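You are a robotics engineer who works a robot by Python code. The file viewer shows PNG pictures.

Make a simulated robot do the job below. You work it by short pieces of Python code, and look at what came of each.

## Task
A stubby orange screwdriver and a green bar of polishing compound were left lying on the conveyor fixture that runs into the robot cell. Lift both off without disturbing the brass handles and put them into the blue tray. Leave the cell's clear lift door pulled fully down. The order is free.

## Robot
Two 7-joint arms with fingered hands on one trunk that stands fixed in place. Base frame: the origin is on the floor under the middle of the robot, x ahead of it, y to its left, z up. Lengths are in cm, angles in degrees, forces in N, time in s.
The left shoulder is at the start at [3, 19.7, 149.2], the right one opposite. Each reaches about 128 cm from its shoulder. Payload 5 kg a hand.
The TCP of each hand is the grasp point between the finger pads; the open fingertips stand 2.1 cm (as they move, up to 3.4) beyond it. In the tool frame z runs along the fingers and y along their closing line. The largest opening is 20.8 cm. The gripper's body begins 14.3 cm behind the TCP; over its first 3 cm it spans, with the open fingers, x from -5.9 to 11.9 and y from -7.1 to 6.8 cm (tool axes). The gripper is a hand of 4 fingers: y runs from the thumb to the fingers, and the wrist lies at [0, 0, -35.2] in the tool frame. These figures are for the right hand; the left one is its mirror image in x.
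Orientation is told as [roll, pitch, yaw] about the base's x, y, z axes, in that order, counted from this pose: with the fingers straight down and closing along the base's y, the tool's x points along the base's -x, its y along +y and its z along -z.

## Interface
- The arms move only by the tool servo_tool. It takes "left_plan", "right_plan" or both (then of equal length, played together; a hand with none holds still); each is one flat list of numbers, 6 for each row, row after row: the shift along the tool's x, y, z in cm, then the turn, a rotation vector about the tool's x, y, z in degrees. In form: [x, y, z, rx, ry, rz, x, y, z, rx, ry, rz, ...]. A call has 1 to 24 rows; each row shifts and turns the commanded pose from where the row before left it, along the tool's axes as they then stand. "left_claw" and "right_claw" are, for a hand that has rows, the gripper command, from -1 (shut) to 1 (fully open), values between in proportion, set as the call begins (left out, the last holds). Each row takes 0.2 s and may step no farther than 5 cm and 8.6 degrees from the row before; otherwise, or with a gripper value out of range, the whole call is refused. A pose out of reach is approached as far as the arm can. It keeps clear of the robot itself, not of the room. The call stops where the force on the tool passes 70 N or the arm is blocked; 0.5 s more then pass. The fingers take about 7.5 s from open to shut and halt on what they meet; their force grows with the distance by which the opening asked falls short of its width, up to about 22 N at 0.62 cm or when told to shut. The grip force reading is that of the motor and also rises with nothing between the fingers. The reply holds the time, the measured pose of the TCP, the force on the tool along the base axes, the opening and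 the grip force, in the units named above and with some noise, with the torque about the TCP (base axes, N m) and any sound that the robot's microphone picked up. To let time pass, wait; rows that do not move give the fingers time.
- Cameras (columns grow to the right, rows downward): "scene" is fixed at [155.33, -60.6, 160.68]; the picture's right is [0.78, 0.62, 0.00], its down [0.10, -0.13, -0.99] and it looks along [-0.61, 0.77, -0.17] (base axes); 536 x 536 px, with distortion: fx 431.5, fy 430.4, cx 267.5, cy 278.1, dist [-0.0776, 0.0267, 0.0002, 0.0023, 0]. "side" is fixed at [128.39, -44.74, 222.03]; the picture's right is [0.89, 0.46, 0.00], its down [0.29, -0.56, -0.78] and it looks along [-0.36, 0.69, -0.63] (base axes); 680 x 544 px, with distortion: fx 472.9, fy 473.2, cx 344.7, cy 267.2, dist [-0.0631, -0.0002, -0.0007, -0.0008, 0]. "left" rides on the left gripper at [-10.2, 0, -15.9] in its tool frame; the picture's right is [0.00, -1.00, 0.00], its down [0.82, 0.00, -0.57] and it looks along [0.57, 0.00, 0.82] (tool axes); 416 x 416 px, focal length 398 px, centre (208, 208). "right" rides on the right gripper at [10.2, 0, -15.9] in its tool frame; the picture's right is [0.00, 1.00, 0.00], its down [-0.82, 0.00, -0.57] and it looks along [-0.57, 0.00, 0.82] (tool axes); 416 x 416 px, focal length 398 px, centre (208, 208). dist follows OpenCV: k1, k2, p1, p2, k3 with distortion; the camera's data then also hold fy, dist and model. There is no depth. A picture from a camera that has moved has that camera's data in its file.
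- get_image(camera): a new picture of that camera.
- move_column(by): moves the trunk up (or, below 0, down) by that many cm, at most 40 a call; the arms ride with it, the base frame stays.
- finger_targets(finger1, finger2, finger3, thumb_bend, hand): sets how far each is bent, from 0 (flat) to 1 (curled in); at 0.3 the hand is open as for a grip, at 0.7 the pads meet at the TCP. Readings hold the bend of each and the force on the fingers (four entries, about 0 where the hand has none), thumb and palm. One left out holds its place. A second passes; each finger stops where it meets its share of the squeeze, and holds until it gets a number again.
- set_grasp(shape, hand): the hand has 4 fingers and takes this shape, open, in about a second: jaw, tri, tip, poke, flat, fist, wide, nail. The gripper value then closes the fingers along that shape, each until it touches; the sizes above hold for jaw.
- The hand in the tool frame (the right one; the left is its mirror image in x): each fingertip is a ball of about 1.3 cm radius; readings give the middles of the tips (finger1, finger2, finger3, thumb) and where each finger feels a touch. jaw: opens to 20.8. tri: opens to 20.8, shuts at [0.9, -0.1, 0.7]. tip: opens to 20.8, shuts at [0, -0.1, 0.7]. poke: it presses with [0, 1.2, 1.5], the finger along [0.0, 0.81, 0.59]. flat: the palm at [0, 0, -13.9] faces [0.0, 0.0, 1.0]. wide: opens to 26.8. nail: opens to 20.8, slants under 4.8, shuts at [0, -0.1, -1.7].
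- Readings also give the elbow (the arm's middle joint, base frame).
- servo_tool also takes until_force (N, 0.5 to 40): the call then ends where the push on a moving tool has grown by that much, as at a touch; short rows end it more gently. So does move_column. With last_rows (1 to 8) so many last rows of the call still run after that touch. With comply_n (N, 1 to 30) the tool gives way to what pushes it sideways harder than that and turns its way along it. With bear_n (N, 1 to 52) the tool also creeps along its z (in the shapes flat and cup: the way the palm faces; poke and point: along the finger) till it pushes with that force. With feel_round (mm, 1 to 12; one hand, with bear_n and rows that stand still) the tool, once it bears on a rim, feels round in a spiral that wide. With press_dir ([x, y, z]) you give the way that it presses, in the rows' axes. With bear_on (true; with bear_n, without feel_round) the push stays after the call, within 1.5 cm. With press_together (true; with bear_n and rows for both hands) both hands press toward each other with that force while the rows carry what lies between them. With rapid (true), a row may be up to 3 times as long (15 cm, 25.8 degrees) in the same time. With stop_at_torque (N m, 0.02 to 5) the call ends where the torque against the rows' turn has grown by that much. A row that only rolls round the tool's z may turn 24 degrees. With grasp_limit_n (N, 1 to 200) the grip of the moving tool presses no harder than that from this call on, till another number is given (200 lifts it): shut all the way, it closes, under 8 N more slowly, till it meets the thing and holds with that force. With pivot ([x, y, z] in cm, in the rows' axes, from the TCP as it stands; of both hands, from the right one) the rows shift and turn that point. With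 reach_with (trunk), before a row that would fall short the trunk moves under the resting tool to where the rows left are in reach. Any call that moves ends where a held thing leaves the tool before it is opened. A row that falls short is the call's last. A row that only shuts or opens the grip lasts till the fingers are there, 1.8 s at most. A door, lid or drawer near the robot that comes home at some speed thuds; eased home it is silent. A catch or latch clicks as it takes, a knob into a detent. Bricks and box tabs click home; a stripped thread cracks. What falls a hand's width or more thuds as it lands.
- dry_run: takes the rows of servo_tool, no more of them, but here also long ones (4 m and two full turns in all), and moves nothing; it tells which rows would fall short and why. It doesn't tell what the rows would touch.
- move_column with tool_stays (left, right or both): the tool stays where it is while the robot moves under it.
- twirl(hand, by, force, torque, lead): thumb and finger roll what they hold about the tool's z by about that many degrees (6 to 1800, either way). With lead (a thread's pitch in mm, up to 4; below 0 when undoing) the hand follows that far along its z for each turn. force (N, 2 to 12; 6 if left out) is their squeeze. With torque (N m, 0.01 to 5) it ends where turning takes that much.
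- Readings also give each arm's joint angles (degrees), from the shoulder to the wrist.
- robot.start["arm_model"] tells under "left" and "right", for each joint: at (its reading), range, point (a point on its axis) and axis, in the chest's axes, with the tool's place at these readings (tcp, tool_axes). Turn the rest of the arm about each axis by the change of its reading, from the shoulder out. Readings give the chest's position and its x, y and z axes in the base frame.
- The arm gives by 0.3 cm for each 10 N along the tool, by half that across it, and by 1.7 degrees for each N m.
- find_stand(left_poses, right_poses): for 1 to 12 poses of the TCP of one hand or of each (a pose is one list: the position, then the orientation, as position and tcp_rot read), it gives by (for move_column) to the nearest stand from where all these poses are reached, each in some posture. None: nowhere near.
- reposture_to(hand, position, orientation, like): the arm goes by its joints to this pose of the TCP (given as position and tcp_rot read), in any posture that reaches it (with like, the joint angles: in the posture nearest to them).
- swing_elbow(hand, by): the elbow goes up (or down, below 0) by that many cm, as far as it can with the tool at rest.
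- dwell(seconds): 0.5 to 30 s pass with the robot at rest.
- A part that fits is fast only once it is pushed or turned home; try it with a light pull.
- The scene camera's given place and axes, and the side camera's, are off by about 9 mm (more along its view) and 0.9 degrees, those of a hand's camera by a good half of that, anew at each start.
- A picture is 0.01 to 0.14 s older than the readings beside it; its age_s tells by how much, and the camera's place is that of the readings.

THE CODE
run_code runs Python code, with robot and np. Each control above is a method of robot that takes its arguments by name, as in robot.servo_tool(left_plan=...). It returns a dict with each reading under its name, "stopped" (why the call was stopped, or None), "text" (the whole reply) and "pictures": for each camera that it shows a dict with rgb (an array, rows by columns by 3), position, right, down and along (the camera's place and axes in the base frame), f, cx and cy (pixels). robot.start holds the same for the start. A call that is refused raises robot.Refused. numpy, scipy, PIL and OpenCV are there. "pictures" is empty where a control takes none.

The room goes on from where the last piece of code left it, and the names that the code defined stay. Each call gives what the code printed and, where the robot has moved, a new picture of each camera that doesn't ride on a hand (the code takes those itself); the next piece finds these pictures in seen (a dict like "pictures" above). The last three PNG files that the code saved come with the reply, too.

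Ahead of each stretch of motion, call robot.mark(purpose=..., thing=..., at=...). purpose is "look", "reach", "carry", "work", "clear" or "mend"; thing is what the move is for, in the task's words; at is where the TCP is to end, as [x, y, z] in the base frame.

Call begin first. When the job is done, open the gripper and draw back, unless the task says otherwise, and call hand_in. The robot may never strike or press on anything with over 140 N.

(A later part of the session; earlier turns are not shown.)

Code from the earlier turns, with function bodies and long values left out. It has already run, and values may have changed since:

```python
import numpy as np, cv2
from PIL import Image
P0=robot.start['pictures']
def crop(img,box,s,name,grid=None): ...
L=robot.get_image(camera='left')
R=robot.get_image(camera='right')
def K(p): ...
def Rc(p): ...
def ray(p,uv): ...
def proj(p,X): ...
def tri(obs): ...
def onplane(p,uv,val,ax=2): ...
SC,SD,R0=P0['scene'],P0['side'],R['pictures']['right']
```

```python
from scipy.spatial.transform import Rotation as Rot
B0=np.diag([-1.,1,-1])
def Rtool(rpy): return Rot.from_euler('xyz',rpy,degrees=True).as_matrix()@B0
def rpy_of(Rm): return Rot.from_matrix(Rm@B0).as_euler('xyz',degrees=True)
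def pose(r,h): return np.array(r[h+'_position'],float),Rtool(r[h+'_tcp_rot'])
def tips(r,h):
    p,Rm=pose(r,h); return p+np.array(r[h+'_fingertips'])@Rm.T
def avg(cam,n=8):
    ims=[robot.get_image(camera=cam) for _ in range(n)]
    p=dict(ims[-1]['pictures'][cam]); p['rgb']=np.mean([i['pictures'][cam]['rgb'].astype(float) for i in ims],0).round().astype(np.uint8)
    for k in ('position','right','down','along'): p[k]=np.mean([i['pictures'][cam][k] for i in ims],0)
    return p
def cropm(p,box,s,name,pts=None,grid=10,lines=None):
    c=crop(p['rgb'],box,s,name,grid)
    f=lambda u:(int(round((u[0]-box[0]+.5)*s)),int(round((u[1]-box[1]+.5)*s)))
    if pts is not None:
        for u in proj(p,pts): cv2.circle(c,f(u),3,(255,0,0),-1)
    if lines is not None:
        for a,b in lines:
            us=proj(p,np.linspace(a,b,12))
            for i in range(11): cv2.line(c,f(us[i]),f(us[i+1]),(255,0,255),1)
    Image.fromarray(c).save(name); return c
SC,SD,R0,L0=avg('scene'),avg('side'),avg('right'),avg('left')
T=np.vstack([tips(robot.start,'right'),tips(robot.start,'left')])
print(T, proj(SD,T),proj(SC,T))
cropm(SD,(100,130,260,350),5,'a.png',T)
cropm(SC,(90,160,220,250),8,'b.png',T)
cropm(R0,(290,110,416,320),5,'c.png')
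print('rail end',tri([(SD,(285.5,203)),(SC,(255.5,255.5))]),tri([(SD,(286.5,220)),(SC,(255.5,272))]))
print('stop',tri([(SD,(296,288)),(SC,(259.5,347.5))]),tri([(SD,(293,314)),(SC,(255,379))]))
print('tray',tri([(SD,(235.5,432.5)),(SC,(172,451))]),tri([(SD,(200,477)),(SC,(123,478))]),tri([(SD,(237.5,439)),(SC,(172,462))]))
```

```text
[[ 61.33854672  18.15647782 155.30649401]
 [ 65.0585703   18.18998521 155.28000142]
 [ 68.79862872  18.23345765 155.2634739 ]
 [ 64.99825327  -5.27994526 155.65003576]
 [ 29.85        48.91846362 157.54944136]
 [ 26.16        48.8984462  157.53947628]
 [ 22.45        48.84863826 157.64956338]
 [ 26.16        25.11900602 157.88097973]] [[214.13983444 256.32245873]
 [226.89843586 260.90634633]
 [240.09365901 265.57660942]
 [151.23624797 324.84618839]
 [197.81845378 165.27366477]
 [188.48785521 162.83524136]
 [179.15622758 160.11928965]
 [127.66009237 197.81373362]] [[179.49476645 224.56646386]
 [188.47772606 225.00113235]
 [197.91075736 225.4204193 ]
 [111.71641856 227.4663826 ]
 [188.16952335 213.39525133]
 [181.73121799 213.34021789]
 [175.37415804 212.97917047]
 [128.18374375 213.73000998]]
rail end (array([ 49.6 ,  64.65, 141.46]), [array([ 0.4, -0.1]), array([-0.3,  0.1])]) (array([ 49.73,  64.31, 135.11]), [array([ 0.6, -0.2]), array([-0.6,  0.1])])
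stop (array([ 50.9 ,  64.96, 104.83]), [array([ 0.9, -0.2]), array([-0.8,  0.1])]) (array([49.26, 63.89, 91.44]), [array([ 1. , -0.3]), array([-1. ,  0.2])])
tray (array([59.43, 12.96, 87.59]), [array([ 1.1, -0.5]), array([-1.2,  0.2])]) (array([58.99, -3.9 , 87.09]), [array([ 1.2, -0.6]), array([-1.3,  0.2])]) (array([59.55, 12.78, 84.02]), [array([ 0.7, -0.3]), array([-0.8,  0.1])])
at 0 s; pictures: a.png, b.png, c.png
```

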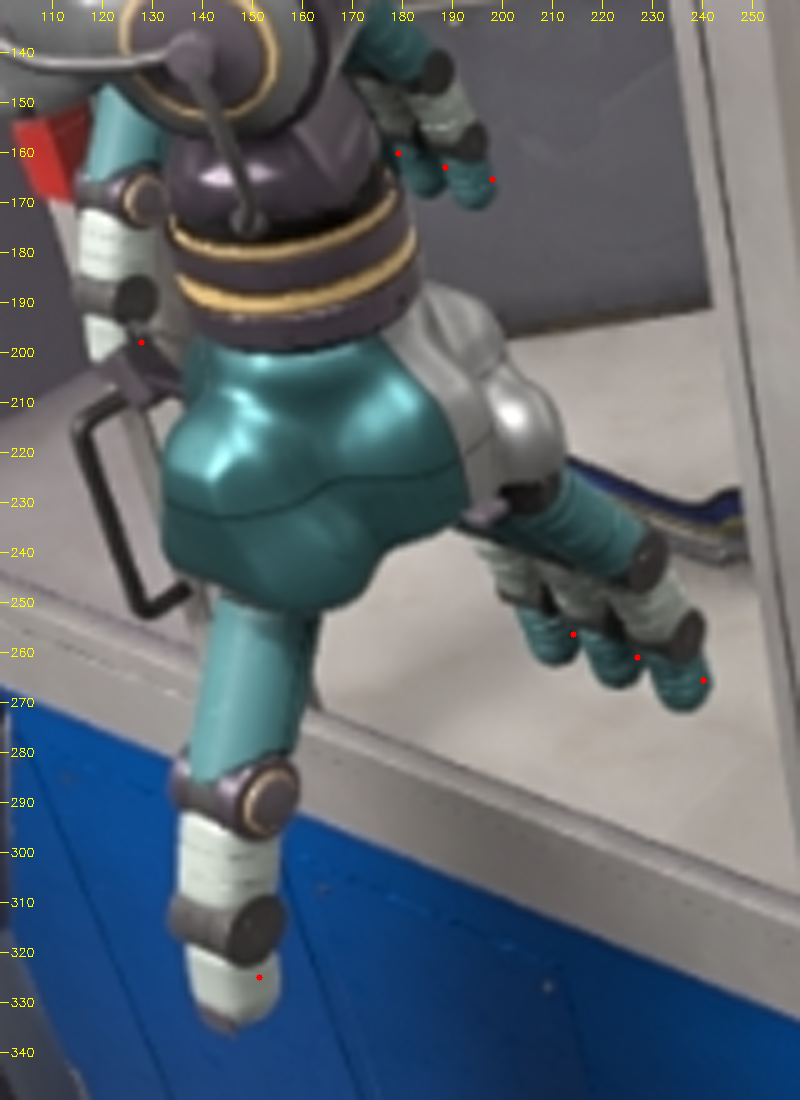

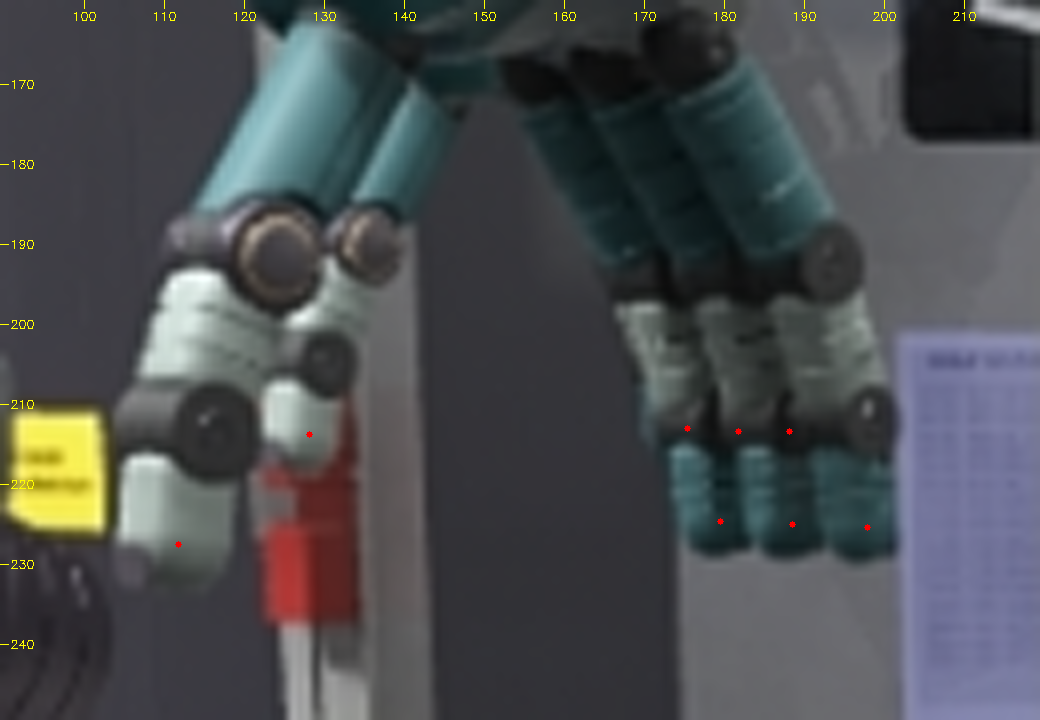

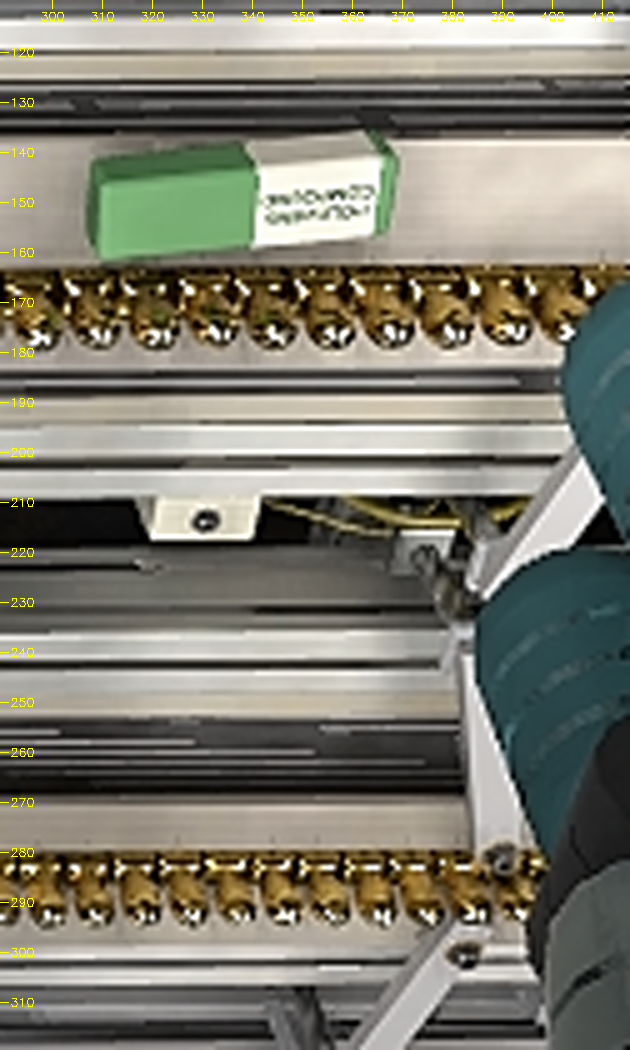

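```python
from scipy.optimize import least_squares
VIEWS={'SC':('scene',SC),'SD':('side',SD),'R0':('right',R0),'L0':('left',L0)}
OBS={
 'barA':{'SD':(354.2,428),'SC':(295.5,450),'R0':(309.5,146)},
 'barB':{'SD':(365,430),'SC':(306.5,452.5),'R0':(309.5,161.2)},
 'barC':{'SD':(378.5,398.3),'SC':(326.5,432),'R0':(368,156)},
 'barD':{'SD':(368,395.5),'SC':(316,429.5),'R0':(369.5,140)},
 'labA':{'SD':(361.5,409.7),'SC':(307,437.7),'R0':(341.5,143)},
 'labB':{'SD':(372.5,412.7),'SC':(318,440.5),'R0':(340.5,158.7)},
 'b1':{'SD':(320.8,497.6),'SC':(244,496),'R0':(202,152.5)},
 'b2':{'SD':(347.3,511.3),'SC':(270.8,510.5),'R0':(202.5,184)},
 'b3':{'SD':(513.3,409.3),'SC':(482.8,455),'R0':(390.3,281)},
 'b4':{'SD':(538.8,419.2),'SC':(515.8,465),'R0':(382.5,300.5)},
 'b5':{'SD':(417,373),'SC':(372.5,421)},
 'b6':{'SD':(395.2,364.7),'SC':(349,413.5)},
 'box1':{'SD':(438.5,448.5),'SC':(395,500)},
 'box2':{'SD':(447.6,452.2),'SC':(405.5,504),'R0':(330.7,213.6)},
 'post':{'SD':(316.6,259),'SC':(286,352)},
 'rod':{'SD':(382.5,207.8),'SC':(346.5,289)},
 'rod0':{'SD':(319.3,192.8),'SC':(291.5,283.3)},
 'railT':{'SD':(285.5,203),'SC':(255.5,255.5)},
 'railB':{'SD':(286.5,220),'SC':(255.5,272)},
 'stop':{'SD':(296,288),'SC':(259.5,347.5)},
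 'trayA':{'SD':(235.5,432.5),'SC':(172,451)},
 'trayB':{'SD':(200,477),'SC':(123,478)},
 'trayAf':{'SD':(237.5,439),'SC':(172,462)},
 'cl1':{'SD':(267.3,484),'SC':(189.5,480.3),'R0':(186,83)},
 'cl2':{'SD':(264.5,492.3),'SC':(184,485),'R0':(174,86)},
}
KNOWN=[('SD',T[0],(210,256.7)),('SD',T[1],(222.7,261.3)),('SD',T[2],(235.8,266)),('SD',T[3],(146.5,326)),('SD',T[4],(194.3,167)),('SD',T[5],(185.2,164.5)),
 ('SC',T[0],(179,225)),('SC',T[1],(188,225.3)),('SC',T[2],(197.4,225.7)),('SC',T[3],(111.7,227.8)),('SC',T[7],(127.5,214))]
CAMS=['scene','side','right','left']
def corr(p,d):
    q=dict(p); M=Rc(p); q['position']=np.array(p['position'])+M.T@d[:3]
    M2=Rot.from_rotvec(np.radians(d[3:])).as_matrix()@M
    q['right'],q['down'],q['along']=M2; return q
def BA(verbose=True):
    global D,PT
    names=list(OBS)
    X0=np.array([tri([(VIEWS[v][1],uv) for v,uv in OBS[n].items()])[0] for n in names])
    def res(x):
        d={c:x[6*i:6*i+6] for i,c in enumerate(CAMS)}; X=x[24:].reshape(-1,3); r=[]
        V={v:corr(p,d[c]) for v,(c,p) in VIEWS.items()}
        for v in V:
            idx=[i for i,n in enumerate(names) if v in OBS[n]]
            if idx: r+=list(((proj(V[v],X[idx])-np.array([OBS[names[i]][v] for i in idx]))/0.6).ravel())
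        for v,Xk,uv in KNOWN: r+=list((proj(V[v],Xk)[0]-uv)/(1.0 if VIEWS[v][0] in('scene','side') else 3.0))
        for c in CAMS:
            s=1 if c in('scene','side') else .55
            r+=list(d[c]/(s*np.array([.5,.5,.8,.55,.55,.55])))
        return np.array(r)
    s=least_squares(res,np.r_[np.zeros(24),X0.ravel()],loss='soft_l1',f_scale=2)
    D={c:s.x[6*i:6*i+6] for i,c in enumerate(CAMS)}; PT=dict(zip(names,s.x[24:].reshape(-1,3)))
    print('cost',s.cost,len(s.fun)-len(s.x))
    for c in CAMS: print(c,D[c].round(2))
    if verbose:
        for n in names: print(n,PT[n].round(2),{v:tuple((proj(C(v),PT[n])[0]-uv).round(1).tolist()) for v,uv in OBS[n].items()})
def C(v): return corr(VIEWS[v][1],D[VIEWS[v][0]])
np.set_printoptions(suppress=True,precision=2,linewidth=160)
BA()
```

```text
cost 10.589971586053426 73
scene [-0.36  0.18 -0.25 -0.05 -0.26 -0.24]
side [ 0.77  0.23  0.23 -0.14 -0.03 -0.28]
right [-0.07  0.09 -0.51  0.54 -0.2   0.04]
left [-0. -0. -0.  0. -0. -0.]
barA [93.97 28.82 93.66] {'SD': (0.0, -0.0), 'SC': (-0.0, 0.0), 'R0': (0.0, 0.0)}
barB [97.42 29.23 94.14] {'SD': (0.0, 0.6), 'SC': (0.2, -0.5), 'R0': (0.0, -0.2)}
barC [96.19 41.95 94.09] {'SD': (0.1, -0.3), 'SC': (0.3, -0.1), 'R0': (-0.3, -0.2)}
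barD [92.58 41.64 93.71] {'SD': (0.0, -0.3), 'SC': (-0.2, 0.2), 'R0': (0.0, 0.1)}
labA [93.18 35.64 93.94] {'SD': (0.1, -0.1), 'SC': (-0.4, 0.3), 'R0': (0.1, 0.2)}
labB [96.81 35.99 94.25] {'SD': (0.1, -0.1), 'SC': (-0.1, 0.0), 'R0': (-0.0, -0.0)}
b1 [95.54  5.3  93.62] {'SD': (-0.1, 0.1), 'SC': (-0.2, 0.1), 'R0': (0.3, 0.2)}
b2 [103.63   5.26  93.71] {'SD': (-0.2, 0.0), 'SC': (0.2, -0.0), 'R0': (-0.0, -0.0)}
b3 [136.17  57.78  93.31] {'SD': (-0.1, 0.1), 'SC': (0.1, 0.0), 'R0': (0.1, 0.1)}
b4 [144.29  57.66  93.33] {'SD': (-0.0, 0.1), 'SC': (-0.2, 0.2), 'R0': (0.2, 0.3)}
b5 [103.46  57.84  93.18] {'SD': (0.1, -0.0), 'SC': (-0.1, 0.0)}
b6 [95.41 57.56 93.43] {'SD': (-0.2, 0.0), 'SC': (0.2, -0.0)}
box1 [118.31  41.56  81.15] {'SD': (0.1, -0.0), 'SC': (-0.1, 0.0)}
box2 [121.34  41.43  81.37] {'SD': (-0.1, 0.1), 'SC': (0.0, -0.0), 'R0': (0.1, 0.0)}
post [39.61 99.77 90.85] {'SD': (-0.1, 0.0), 'SC': (0.1, -0.0)}
rod [ 69.47 102.19 124.88] {'SD': (0.2, -0.1), 'SC': (-0.3, 0.1)}
rod0 [ 41.28 101.72 124.37] {'SD': (-0.2, 0.0), 'SC': (0.2, -0.0)}
railT [ 50.12  65.17 141.51] {'SD': (-0.4, 0.1), 'SC': (0.5, -0.1)}
railB [ 50.2   64.85 135.13] {'SD': (-0.2, 0.0), 'SC': (0.2, -0.0)}
stop [ 51.14  65.62 104.71] {'SD': (0.1, -0.0), 'SC': (-0.1, 0.0)}
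trayA [59.47 13.39 87.51] {'SD': (-0.0, 0.0), 'SC': (0.0, -0.0)}
trayB [59.02 -3.53 87.09] {'SD': (-0.1, 0.0), 'SC': (0.1, -0.0)}
trayAf [59.54 13.24 83.89] {'SD': (-0.4, 0.1), 'SC': (0.4, -0.0)}
cl1 [80.26  2.13 92.86] {'SD': (0.5, -0.0), 'SC': (0.1, -0.1), 'R0': (-0.3, -0.2)}
cl2 [80.86 -0.26 93.03] {'SD': (0.1, -0.3), 'SC': (-0.1, 0.2), 'R0': (-0.1, 0.0)}
at 0 s; pictures: none, as the robot has not moved
```

```python
cR,cS,cD,cL=C('R0'),C('SC'),C('SD'),C('L0')
for uv in [(155,29),(244.5,29),(200,31.5),(153.5,0),(245,0)]: print('tray',onplane(cR,uv,87.3))
for uv in [(200,44),(200,65)]: print('side rail',onplane(cR,uv,92),onplane(cR,uv,95))
for z in (91,92,93,94,95,96): print(z,'railSD',onplane(cD,(247,473),z),'SC',onplane(cS,(160,478),z), 'nearrail',onplane(cD,(210,443),z),onplane(cS,(140,447),z))
for z in (93,94,95,96): print(z,'brass top',onplane(cR,(344,176.5),z),onplane(cS,(323,448),z),onplane(cD,(382.5,419),z))
print('bar bottom',tri([(cD,(365,434.5)),(cS,(306,460.5))]),tri([(cD,(354.3,432)),(cS,(295.5,457)),(cR,(307.5,141))]))
print('sd butt',tri([(cD,(391.5,348)),(cS,(347,403))]),'neck',tri([(cD,(401.8,357)),(cS,(357.5,411))]),'tip',onplane(cD,(409.5,363),92))
for uv in [(680,310),(680,336),(500,258),(500,281)]: print('door',onplane(cD,uv,65,1))
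for uv in [(536,281),(536,306),(400,268),(400,289)]: print('door',onplane(cS,uv,65,1))
print('post corner',tri([(cD,(278,340)),(cS,(235.5,397))]), tri([(cD,(281.5,316)),(cS,(241,370.5))]),tri([(cD,(266.5,321)),(cS,(227,374))]))
cropm(R0,(140,0,260,70),8,'a.png')
cropm(SD,(540,250,680,350),7,'b.png')
cropm(SC,(430,250,536,320),9,'c.png')
```

```text
tray [71.3  -3.92 87.3 ]
tray [71.35 13.92 87.3 ]
tray [71.79  5.04 87.3 ]
tray [66.13 -3.8  87.3 ]
tray [66.18 13.75 87.3 ]
side rail [73.08  5.09 92.  ] [72.39  5.14 95.  ]
side rail [77.02  5.03 92.  ] [76.19  5.09 95.  ]
91 railSD [72.35  2.73 91.  ] SC [71.56 -0.42 91.  ] nearrail [56.59  5.3  91.  ] [55.11  5.2  91.  ]
92 railSD [72.79  2.37 92.  ] SC [72.76 -1.29 92.  ] nearrail [57.14  4.92 92.  ] [56.55  4.25 92.  ]
93 railSD [73.22  2.01 93.  ] SC [73.97 -2.16 93.  ] nearrail [57.7   4.54 93.  ] [57.99  3.3  93.  ]
94 railSD [73.66  1.65 94.  ] SC [75.17 -3.03 94.  ] nearrail [58.25  4.16 94.  ] [59.43  2.35 94.  ]
95 railSD [74.09  1.29 95.  ] SC [76.37 -3.9  95.  ] nearrail [58.8   3.78 95.  ] [60.86  1.39 95.  ]
96 railSD [74.52  0.93 96.  ] SC [77.57 -4.77 96.  ] nearrail [59.36  3.4  96.  ] [62.3   0.44 96.  ]
93 brass top [102.15  38.17  93.  ] [98.93 35.29 93.  ] [100.23  36.07  93.  ]
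94 brass top [101.55  37.77  94.  ] [99.77 33.87 94.  ] [100.46  35.45  94.  ]
95 brass top [100.96  37.37  95.  ] [100.6   32.44  95.  ] [100.68  34.82  95.  ]
96 brass top [100.36  36.98  96.  ] [101.43  31.01  96.  ] [100.9  34.2  96. ]
bar bottom (array([97.2 , 29.52, 91.34]), [array([-0.4,  0.1]), array([ 0.5, -0.1])]) (array([93.94, 28.89, 91.38]), [array([-0.2, -0.1]), array([-0.1,  0.2]), array([0.2, 0.3])])
sd butt (array([91.26, 64.01, 93.43]), [array([-0.2,  0. ]), array([ 0.2, -0. ])]) neck (array([95.9 , 62.7 , 92.37]), [array([-0.1,  0. ]), array([ 0.1, -0. ])]) tip [99.27 61.71 92.  ]
door [164.86  65.   143.2 ]
door [168.02  65.   135.44]
door [119.83  65.   143.45]
door [121.37  65.   135.83]
door [143.4   65.   141.51]
door [143.98  65.   135.  ]
door [107.02  65.   141.65]
door [107.34  65.   135.18]
post corner (array([49.72, 52.67, 87.92]), [array([-0.1,  0. ]), array([ 0.1, -0. ])]) (array([49.94, 56.07, 97.76]), [array([-0.5,  0.1]), array([ 0.5, -0.1])]) (array([45.6 , 52.57, 96.33]), [array([-0.1,  0. ]), array([ 0.1, -0. ])])
at 0 s; pictures: a.png, b.png, c.png
```

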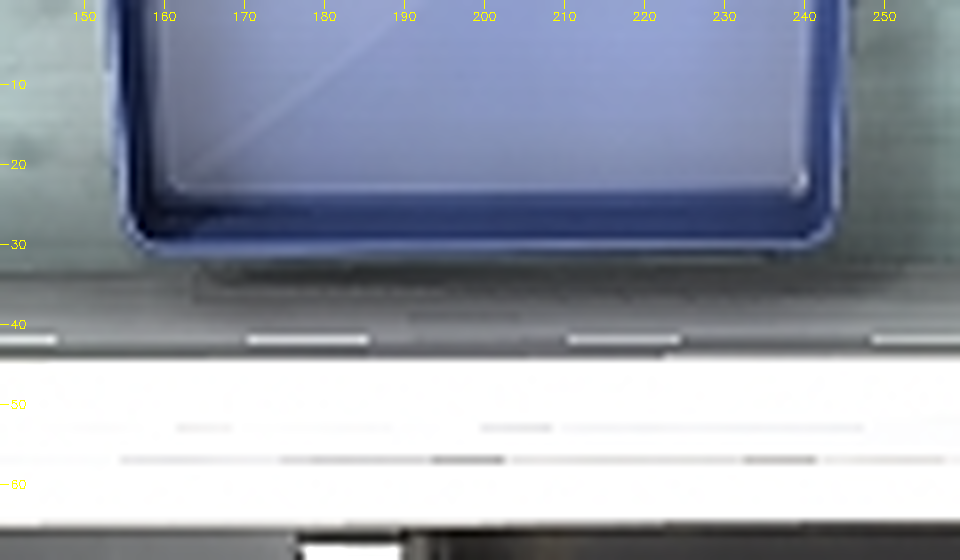

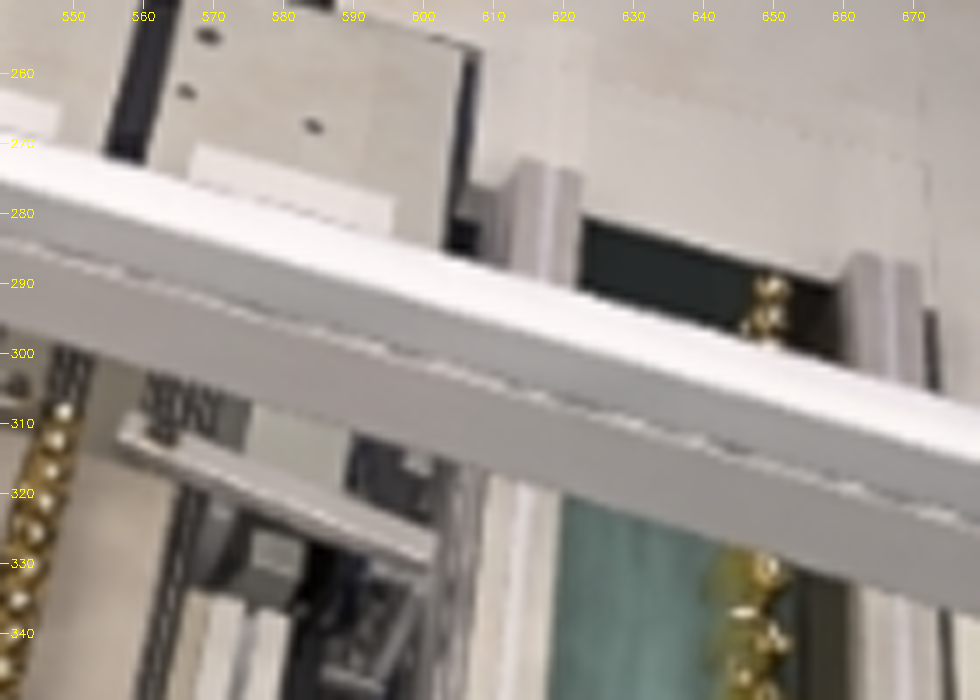

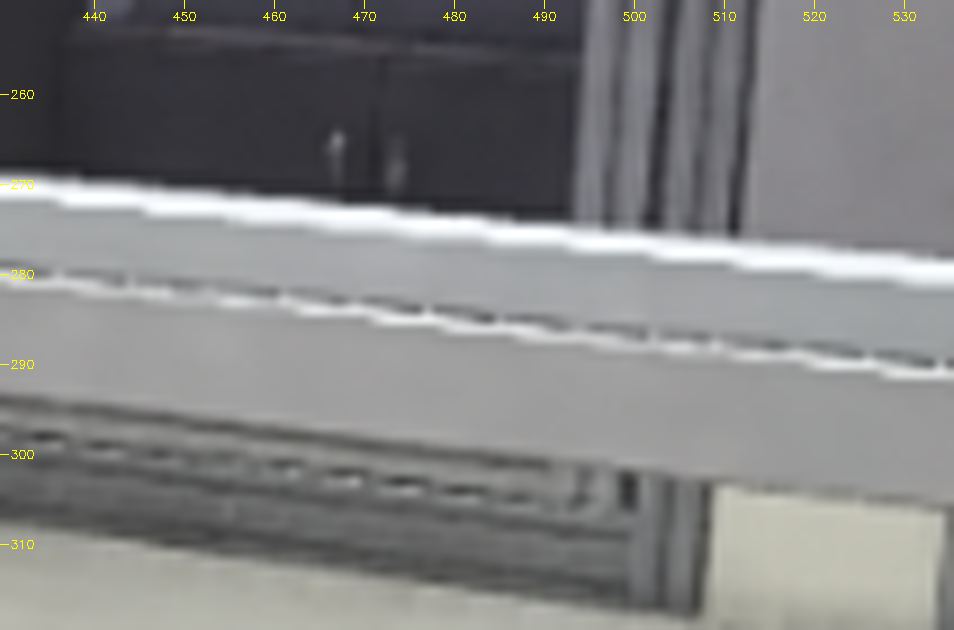

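```python
pR,RR=pose(robot.start,'right')
for n,a,b in [('MCP',(176,164),(206,227)),('PIP',(193.5,192),(229,242)),('DIP',(198.5,212.5),(237,256)),('tPIP',(124.5,191.5),(153.5,289.5)),('tDIP',(116,213.5),(151,316))]:
    X,e=tri([(cS,a),(cD,b)]); print(n,RR.T@(X-pR),e)
AM=robot.start['arm_model']
def FK(h,q,chest):
    m=AM[h]; Rm=np.eye(3); t=np.zeros(3); pts=[];axs=[]
    for i in range(7):
        a=np.array(m['axis'][i]);a=a/np.linalg.norm(a);p=np.array(m['point'][i])
        pts.append(Rm@p+t);axs.append(Rm@a)
        Ri=Rot.from_rotvec(a*np.radians(q[i]-m['at'][i])).as_matrix()
        t=Rm@(p-Ri@p)+t; Rm=Rm@Ri
    cp,cA=chest; cA=np.array(cA).T
    return cA@(Rm@np.array(m['tcp'])+t)+cp, cA@Rm@np.array(m['tool_axes']).T, np.array(pts)@cA.T+cp, np.array(axs)@cA.T
def chest(r): return np.array(r['chest position']),np.array(r['chest axes'])
print(FK('left',robot.start['left_joint angles'],chest(robot.start)))
Ms=[]
for yp in (64,66,68,70):
    M=T[:3].copy();M[:,1]=2*yp-M[:,1];Ms+=list(M);print(yp,proj(cD,M).ravel())
q=dict(cD);q['rgb']=np.clip(SD['rgb'].astype(float)*3.5,0,255).astype(np.uint8)
cropm(q,(360,70,430,140),12,'a.png',np.array(Ms))
cropm(cD,(270,180,340,240),14,'b.png')
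cropm(cS,(240,240,310,290),14,'c.png')
for u in (320,400,500,600):
    v0=int(proj(cD,[onplane(cD,(u,203+(u-285)*.27),65,1)])[0][1])
    print(u,v0-8,SD['rgb'][v0-8:v0+28,u,1])
```

```text
MCP [ -5.01   4.   -14.64] [array([ 0.3, -0. ]), array([-0.4,  0.1])]
PIP [-5.3   9.21 -7.85] [array([-0.,  0.]), array([ 0., -0.])]
DIP [-4.79 11.3  -2.55] [array([ 0.1, -0. ]), array([-0.1,  0. ])]
tPIP [-2.1  -9.28 -7.76] [array([-0.1,  0. ]), array([ 0.1, -0. ])]
tDIP [ -1.92 -11.6   -2.75] [array([ 0.2, -0. ]), array([-0.3,  0.1])]
(array([ 25.74,  36.86, 158.72]), array([[-1.,  0.,  0.],
       [ 0.,  1.,  0.],
       [-0.,  0., -1.]]), array([[  2.9 ,  13.62, 132.5 ],
       [  2.91,  19.72, 149.22],
       [ -4.23,  21.2 , 161.58],
       [-17.29,  26.  , 192.35],
       [ -3.53,  30.2 , 195.7 ],
       [ 25.71,  36.82, 193.94],
       [ 25.72,  36.82, 186.94]]), array([[ 0.  ,  0.34,  0.94],
       [-0.37,  0.87, -0.32],
       [ 0.5 , -0.1 , -0.86],
       [-0.23,  0.94, -0.24],
       [-0.97, -0.22,  0.06],
       [-0.22,  0.98,  0.  ],
       [-0.  , -0.  ,  1.  ]]))
64 [374.53 121.67 383.78 123.56 393.23 125.47]
66 [378.97 118.05 388.11 119.88 397.43 121.74]
68 [383.27 114.55 392.29 116.32 401.49 118.13]
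70 [387.43 111.16 396.34 112.88 405.42 114.63]
320 204 [ 52  49  78 158 206 215 222 226 224 202 171 168 170 171 171 176 207 182 162 162 163 164 165 164 165 166 159 145 134 135 135 136 136 136 136 136]
400 226 [ 45  41  72 164 233 236 241 248 248 225 175 154 156 155 155 154 144 155 164 151 151 152 151 149 147 145 146 146 122  92 115 162 183 186 186 185]
500 253 [187 184 168 160 197 239 242 246 249 249 241 204 164 160 161 162 162 161 150 164 166 156 156 155 154 154 154 155 155 156 152 121  72  41  24  14]
600 280 [180 180 180 178 179 208 236 239 242 245 247 247 235 184 156 156 157 157 158 157 147 163 171 151 150 152 151 150 149 149 150 149 149 147 136 132]
at 0 s; pictures: a.png, b.png, c.png
```

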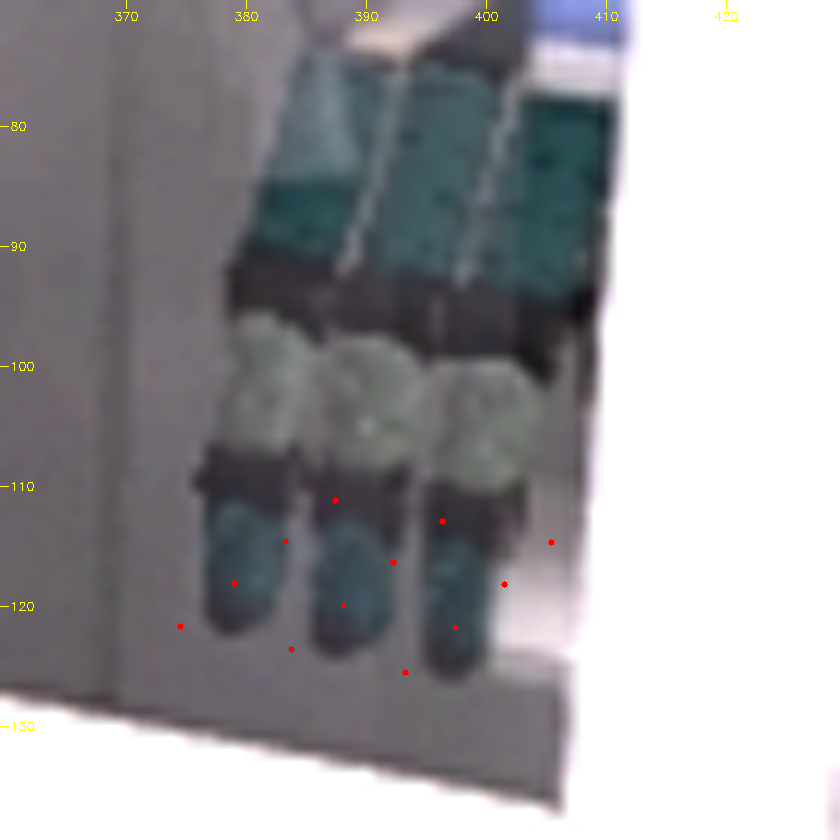

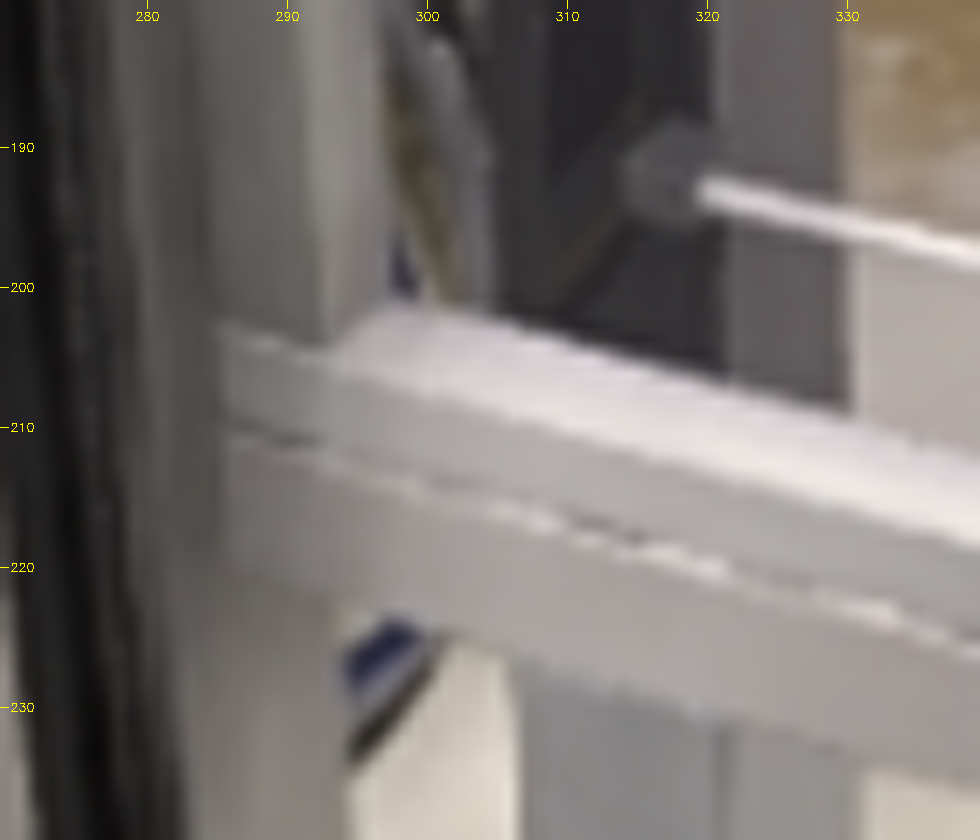

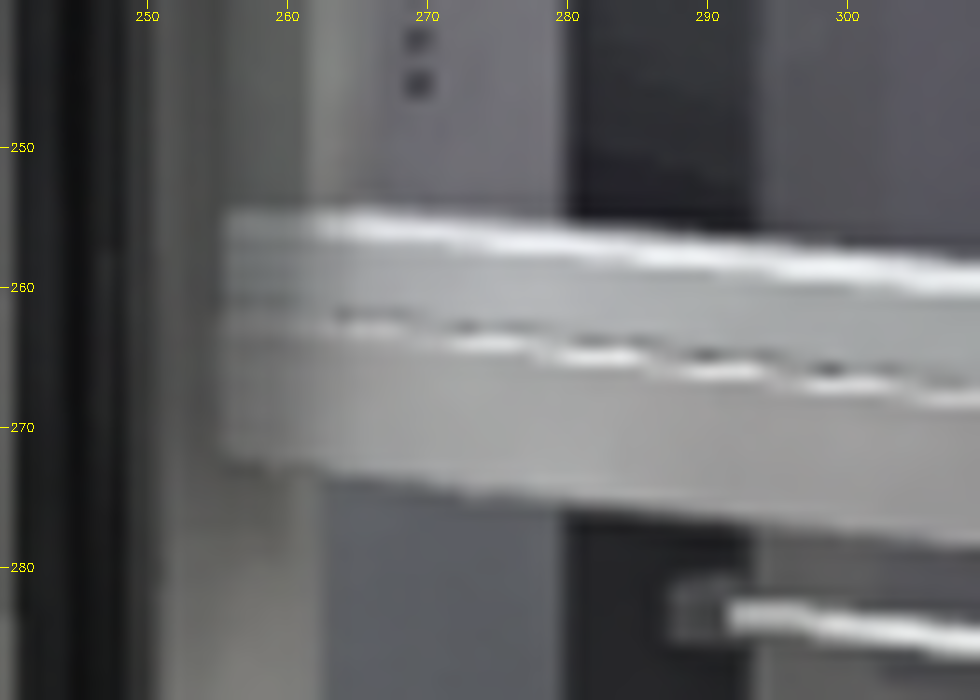

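```python
from scipy.interpolate import CubicSpline, PchipInterpolator
def state(n=1):
    rs=[robot.get_image(camera='left') for _ in range(n)]
    r=dict(rs[-1])
    for k in r:
        if k.startswith(('left_','right_','chest')) and not isinstance(r[k],str):
            try: r[k]=np.mean([np.array(x[k],float) for x in rs],0)
            except Exception: pass
    return r
def show(r,h='left'):
    print('t',r['clock'],'stopped:',r['stopped'])
    for k in r:
        if k.startswith(h+'_'): print('  ',k,np.round(r[k],2).tolist() if isinstance(r[k],(np.ndarray,float)) else r[k])
    print('   chest',r['chest position'])
def Rg(yaw,lean=0,side=0):
    # lean>0: wrist toward the robot (about closing line); side>0: wrist toward the thumb side
    return (Rot.from_euler('z',yaw,degrees=True)*Rot.from_euler('x',side,degrees=True)*Rot.from_euler('y',-lean,degrees=True)).as_matrix()@B0
def path(p0,R0_,wps,n=None,v=3.0,w=5.0,ease=(1,1)):
    Ps=np.array([p0]+[x[0] for x in wps],float); Rs=[R0_]+[x[1] for x in wps]
    rv=np.array([Rot.from_matrix(R_@R0_.T).as_rotvec() for R_ in Rs])
    seg=np.maximum(np.linalg.norm(np.diff(Ps,axis=0),axis=1)/v,np.degrees(np.linalg.norm(np.diff(rv,axis=0),axis=1))/w)+1e-6
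    s=np.r_[0,np.cumsum(seg)]
    if n is None: n=int(min(24,max(2,np.ceil(s[-1])+2)))
    wt=np.ones(n); k=min(3,n//3)
    for i in range(k):
        if ease[0]: wt[i]=(i+1)/(k+1)
        if ease[1]: wt[-1-i]=(i+1)/(k+1)
    u=np.cumsum(wt)/wt.sum()*s[-1]
    f=PchipInterpolator(s,np.hstack([Ps,rv]))(u)
    return [(x[:3],Rot.from_rotvec(x[3:]).as_matrix()@R0_) for x in f]
def rows(p0,R0_,poses):
    out=[];p,Rm=np.array(p0,float),R0_
    for q,Rq in poses:
        out+=list(Rm.T@(q-p))+list(np.degrees(Rot.from_matrix(Rm.T@Rq).as_rotvec())); p,Rm=q,Rq
    return [round(float(x),3) for x in out]
def plan(r,h,wps,**k):
    p,Rm=pose(r,h); return rows(p,Rm,path(p,Rm,wps,**k))
def simik(h,q,ch,poses):
    q=np.array(q,float);out=[]
    for p,Rm in poses:
        for it in range(20):
            t,Rt,pts,ax=FK(h,q,ch)
            e=np.r_[(p-t)/100,Rot.from_matrix(Rm@Rt.T).as_rotvec()]
            J=np.vstack([np.cross(ax,(t-pts)/100).T,ax.T])
            q=q+np.degrees(J.T@np.linalg.solve(J@J.T+1e-4*np.eye(6),e))*.5
        out.append((q.copy(),pts[3],pts[5],np.linalg.norm(p-t)))
    return out
s=state(4)
ch=chest(s); ch2=(ch[0]+[0,0,-21],ch[1])
p,Rm=pose(s,'left')
ps=path(p+[0,0,-21],Rm,[((74,32,128),Rg(4,10)),((92,35,106),Rg(5.5,15)),((95,35.4,94.6),Rg(5.5,15)),((90,30,108),Rg(5,15)),((69,6,105),Rg(0,15,11)),((69,6,89),Rg(0,15,11)),((72,10,105),Rg(0,15,11)),((92,50,104),Rg(-16,15,10)),((93.3,63.4,94.2),Rg(-16,15,7))],n=40)
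for (q,e,w_,err),pp in zip(simik('left',s['left_joint angles'],ch2,ps),ps): print(pp[0],q.round(0),e,w_,round(err,2))
print(robot.dry_run(left_plan=plan(s,'left',[((74,32,149),Rg(4,10))]),right_plan=None) if False else robot.dry_run(left_plan=plan(s,'left',[((74,32,149),Rg(4,10))])))
print(robot.find_stand(left_poses=[[95,35.4,94.6]+list(rpy_of(Rg(5.5,15))),[93.3,63.4,94.2]+list(rpy_of(Rg(-16,15,7))),[69,6,89]+list(rpy_of(Rg(0,15,11)))])['text'])
```

```text
Traceback (most recent call last):
  File "code9", line 50, in <module>
    ch=chest(s); ch2=(ch[0]+[0,0,-21],ch[1])
  File "code8", line 15, in chest
    def chest(r): return np.array(r['chest position']),np.array(r['chest axes'])
                                  ~^^^^^^^^^^^^^^^^^^
KeyError: 'chest position'
at 0 s; pictures: none, as the robot has not moved
```

```python
print(L.keys())
s=robot.start
ch=chest(s); ch2=(ch[0]+[0,0,-21],ch[1])
p,Rm=pose(s,'left')
ps=path(p+[0,0,-21],Rm,[((74,32,128),Rg(4,10)),((92,35,106),Rg(5.5,15)),((95,35.4,94.6),Rg(5.5,15)),((90,30,108),Rg(5,15)),((69,6,105),Rg(0,15,11)),((69,6,89),Rg(0,15,11)),((72,10,105),Rg(0,15,11)),((92,50,104),Rg(-16,15,10)),((93.3,63.4,94.2),Rg(-16,15,7))],n=40)
for (q,e,w_,err),pp in zip(simik('left',s['left_joint angles'],ch2,ps),ps): print(pp[0],q.round(0),e,w_,round(err,2))
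print(robot.dry_run(left_plan=plan(s,'left',[((74,32,149),Rg(4,10))])))
print(robot.find_stand(left_poses=[[95,35.4,94.6]+rpy_of(Rg(5.5,15)).tolist(),[93.3,63.4,94.2]+rpy_of(Rg(-16,15,7)).tolist(),[69,6,89]+rpy_of(Rg(0,15,11)).tolist()])['text'])
```

```text
dict_keys(['stopped', 'text', 'taken', 'pictures'])
[ 28.02  36.78 137.43] [ 22. -30.  11. 120. -14.  85.  79.] [-15.43  26.87 172.04] [ 27.81  36.83 172.65] 0.0
[ 31.66  36.1  137.33] [ 22. -26.  13. 118. -14.  83.  81.] [-12.61  28.11 172.9 ] [ 31.03  36.13 172.54] 0.0
[ 36.97  35.2  137.01] [ 23. -20.  16. 115. -14.  81.  85.] [ -8.33  29.97 173.79] [ 35.7   35.2  172.21] 0.0
[ 43.73  34.19 136.28] [ 23. -13.  20. 110. -16.  78.  91.] [ -2.59  32.37 174.24] [ 41.66  34.15 171.44] 0.0
[ 50.16  33.39 135.24] [ 22.  -5.  23. 105. -19.  75.  96.] [  3.08  34.57 173.91] [ 47.29  33.29 170.35] 0.0
[ 56.23  32.8  133.93] [ 21.   2.  24. 100. -22.  74. 100.] [  8.55  36.38 172.92] [ 52.58  32.63 168.96] 0.0
[ 61.95  32.38 132.38] [ 20.   8.  25.  95. -26.  73. 103.] [ 13.72  37.66 171.45] [ 57.55  32.14 167.33] 0.0
[ 67.31  32.12 130.63] [ 19.  15.  25.  90. -29.  71. 105.] [ 18.49  38.4  169.64] [ 62.17  31.8  165.47] 0.0
[ 72.31  32.01 128.72] [ 17.  20.  24.  85. -31.  71. 106.] [ 22.85  38.68 167.6 ] [ 66.45  31.61 163.44] 0.0
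[ 77.03  32.14 126.28] [ 16.  26.  23.  80. -34.  69. 107.] [ 26.85  38.69 165.3 ] [ 70.43  31.64 160.87] 0.0
[ 81.65  32.77 122.22] [ 16.  32.  22.  76. -36.  66. 107.] [ 30.71  38.74 162.47] [ 74.19  32.15 156.64] 0.0
[ 85.9   33.65 117.02] [ 16.  37.  21.  73. -38.  62. 108.] [ 34.37  38.81 159.11] [ 77.64  32.91 151.25] 0.0
[ 89.5  34.5 111.3] [ 16.  43.  20.  69. -40.  58. 107.] [ 37.7   38.77 155.33] [ 80.63  33.65 145.38] 0.0
[ 92.13  35.02 105.65] [ 17.  49.  19.  65. -41.  56. 107.] [ 40.51  38.55 151.45] [ 83.06  34.14 139.67] 0.0
[94.21 35.3  98.14] [ 17.  56.  17.  61. -42.  52. 107.] [ 43.32  38.18 146.5 ] [ 85.14  34.42 132.16] 0.0
[94.96 35.36 94.79] [ 17.  59.  17.  59. -43.  51. 106.] [ 44.4   37.93 144.18] [ 85.88  34.48 128.81] 0.0
[ 93.43  33.72 100.87] [ 16.  53.  18.  64. -42.  53. 108.] [ 42.46  37.77 148.67] [ 84.35  32.87 134.89] 0.0
[ 90.75  30.82 107.52] [ 14.  46.  18.  69. -41.  55. 111.] [ 39.63  37.21 153.78] [ 81.67  30.01 141.54] 0.0
[ 87.47  27.18 107.94] [ 12.  43.  18.  78. -43.  53. 116.] [ 37.84  36.38 156.69] [ 78.4   26.08 141.96] 0.0
[ 82.5   21.52 107.67] [  6.  39.  15.  89. -47.  49. 125.] [ 35.91  34.04 160.06] [ 73.46  19.24 141.63] 0.0
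[ 76.97  15.19 107.16] [ -1.  36.  13.  98. -52.  48. 136.] [ 34.48  30.67 162.73] [ 67.93  11.28 140.98] 0.0
[ 72.15   9.64 106.43] [ -8.  36.  12. 104. -56.  49. 146.] [ 33.86  27.24 164.18] [ 63.08   4.19 140.02] 0.0
[ 69.3    6.35 105.46] [-12.  37.  12. 107. -58.  50. 152.] [ 33.93  24.86 164.54] [ 60.19  -0.04 138.88] 0.0
[ 69.     6.   102.45] [-13.  39.  10. 108. -61.  48. 155.] [ 35.25  23.93 163.5 ] [ 59.88  -0.5  135.84] 0.0
[69.    6.   93.92] [-13.  46.   6. 109. -68.  41. 163.] [ 39.12  21.55 159.74] [ 59.88  -0.5  127.31] 0.0
[69.  6. 89.] [-14.  50.   3. 109. -73.  38. 167.] [ 41.29  19.93 157.12] [ 59.88  -0.5  122.4 ] 0.0
[69.61  6.78 94.2 ] [-13.  46.   6. 109. -68.  41. 161.] [ 39.08  22.1  159.75] [ 60.49   0.28 127.6 ] 0.0
[ 70.98   8.58 102.56] [-10.  39.  10. 107. -60.  47. 151.] [ 35.49  25.26 163.08] [ 61.86   2.08 135.96] 0.0
[ 72.58  10.84 105.  ] [ -8.  37.  11. 104. -58.  49. 146.] [ 34.65  26.84 163.57] [ 63.45   4.36 138.39] 0.0
[ 75.    14.51 104.97] [ -5.  37.  11. 102. -58.  48. 140.] [ 34.94  28.7  162.88] [ 65.73   8.22 138.36] 0.0
[ 78.2   19.59 104.91] [  0.  37.  11.  98. -57.  47. 131.] [ 35.35  31.27 161.72] [ 68.68  13.68 138.3 ] 0.0
[ 81.77  25.64 104.81] [  6.  39.  13.  93. -55.  47. 119.] [ 35.91  34.24 159.97] [ 71.96  20.27 138.21] 0.0
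[ 85.34  32.24 104.67] [ 13.  41.  15.  86. -52.  47. 106.] [ 36.63  37.35 157.55] [ 75.26  27.48 138.08] 0.0
[ 88.51  38.93 104.48] [ 19.  44.  17.  77. -49.  49.  94.] [ 37.45  40.27 154.54] [ 78.22  34.8  137.91] 0.0
[ 90.9   45.29 104.24] [ 23.  47.  20.  68. -47.  51.  83.] [ 38.26  42.68 151.26] [ 80.5   41.73 137.7 ] 0.0
[ 92.13  50.88 103.89] [ 27.  51.  22.  59. -44.  54.  75.] [ 38.85  44.49 148.28] [ 81.74  47.78 137.4 ] 0.0
[ 92.81  55.99 101.22] [ 30.  55.  23.  51. -43.  56.  68.] [ 39.82  46.02 144.15] [ 82.56  53.46 134.82] 0.0
[93.16 59.73 97.83] [ 32.  60.  24.  43. -41.  58.  62.] [ 40.88  46.78 139.81] [ 83.07  57.71 131.52] 0.0
[93.28 62.18 95.39] [ 33.  65.  25.  36. -41.  60.  58.] [ 41.73  46.84 136.33] [ 83.31  60.53 129.12] 0.0
[93.3 63.4 94.2] [ 33.  67.  26.  32. -40.  61.  56.] [ 42.24  46.63 134.35] [ 83.39  61.93 127.97] 0.0
{'stopped': None, 'text': 'every row is in reach\nleft fingertips at the last pose, as now bent (base frame): [[76.8, 43.7, 149.0], [73.2, 43.4, 148.4], [69.5, 43.2, 147.7], [74.8, 19.8, 148.5]]', 'every row is in reach': '', 'left fingertips at the last pose, as now bent (base frame)': [[76.8, 43.7, 149.0], [73.2, 43.4, 148.4], [69.5, 43.2, 147.7], [74.8, 19.8, 148.5]], 'pictures': {}}
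by: None
at 0 s; pictures: scene, side
```

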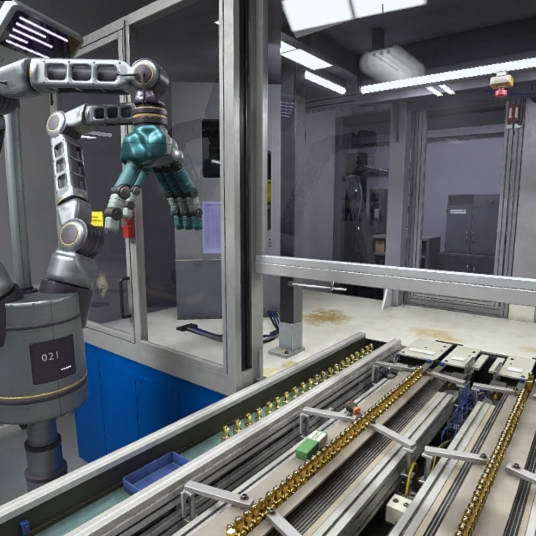

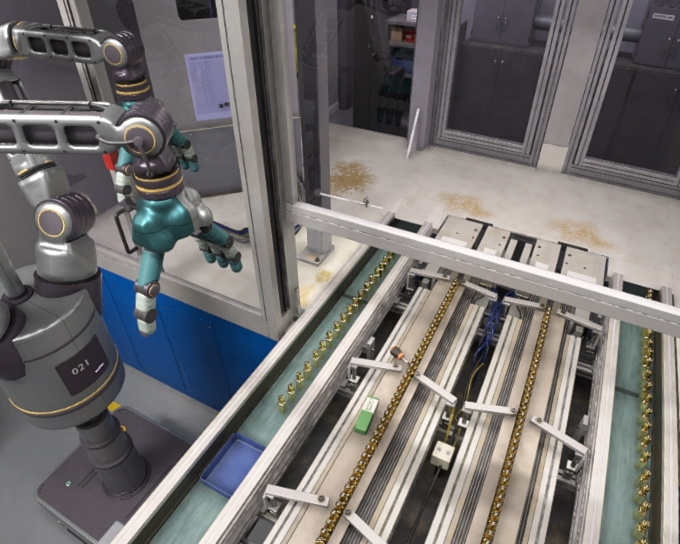

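```python
def P6(p,Rm): return [float(x) for x in p]+rpy_of(Rm).tolist()
def fs(*a,h='left'): return robot.find_stand(**{h+'_poses':[P6(*x) for x in a]})['text']
for ln in (5,10,15,20,25,30): print('bar',ln,fs(((95,35.4,94.6),Rg(5.5,ln))))
for ln in (10,15,20,25,30,35): print('sd',ln,fs(((93.3,63.4,94.2),Rg(-16,ln,7))),fs(((93.3,63.4,94.2),Rg(-16,ln,15))))
print('tray',fs(((69,6,89),Rg(0,15,11))))
```

```text
bar 5 by: None
bar 10 by: -20.0
bar 15 by: -10.0
bar 20 by: -20.0
bar 25 by: -20.0
bar 30 by: -20.0
sd 10 by: None by: None
sd 15 by: None by: -20.0
sd 20 by: None by: -20.0
sd 25 by: -20.0 by: -20.0
sd 30 by: -20.0 by: -20.0
sd 35 by: -20.0 by: -20.0
tray by: 0.0
at 0 s; pictures: scene, side
```

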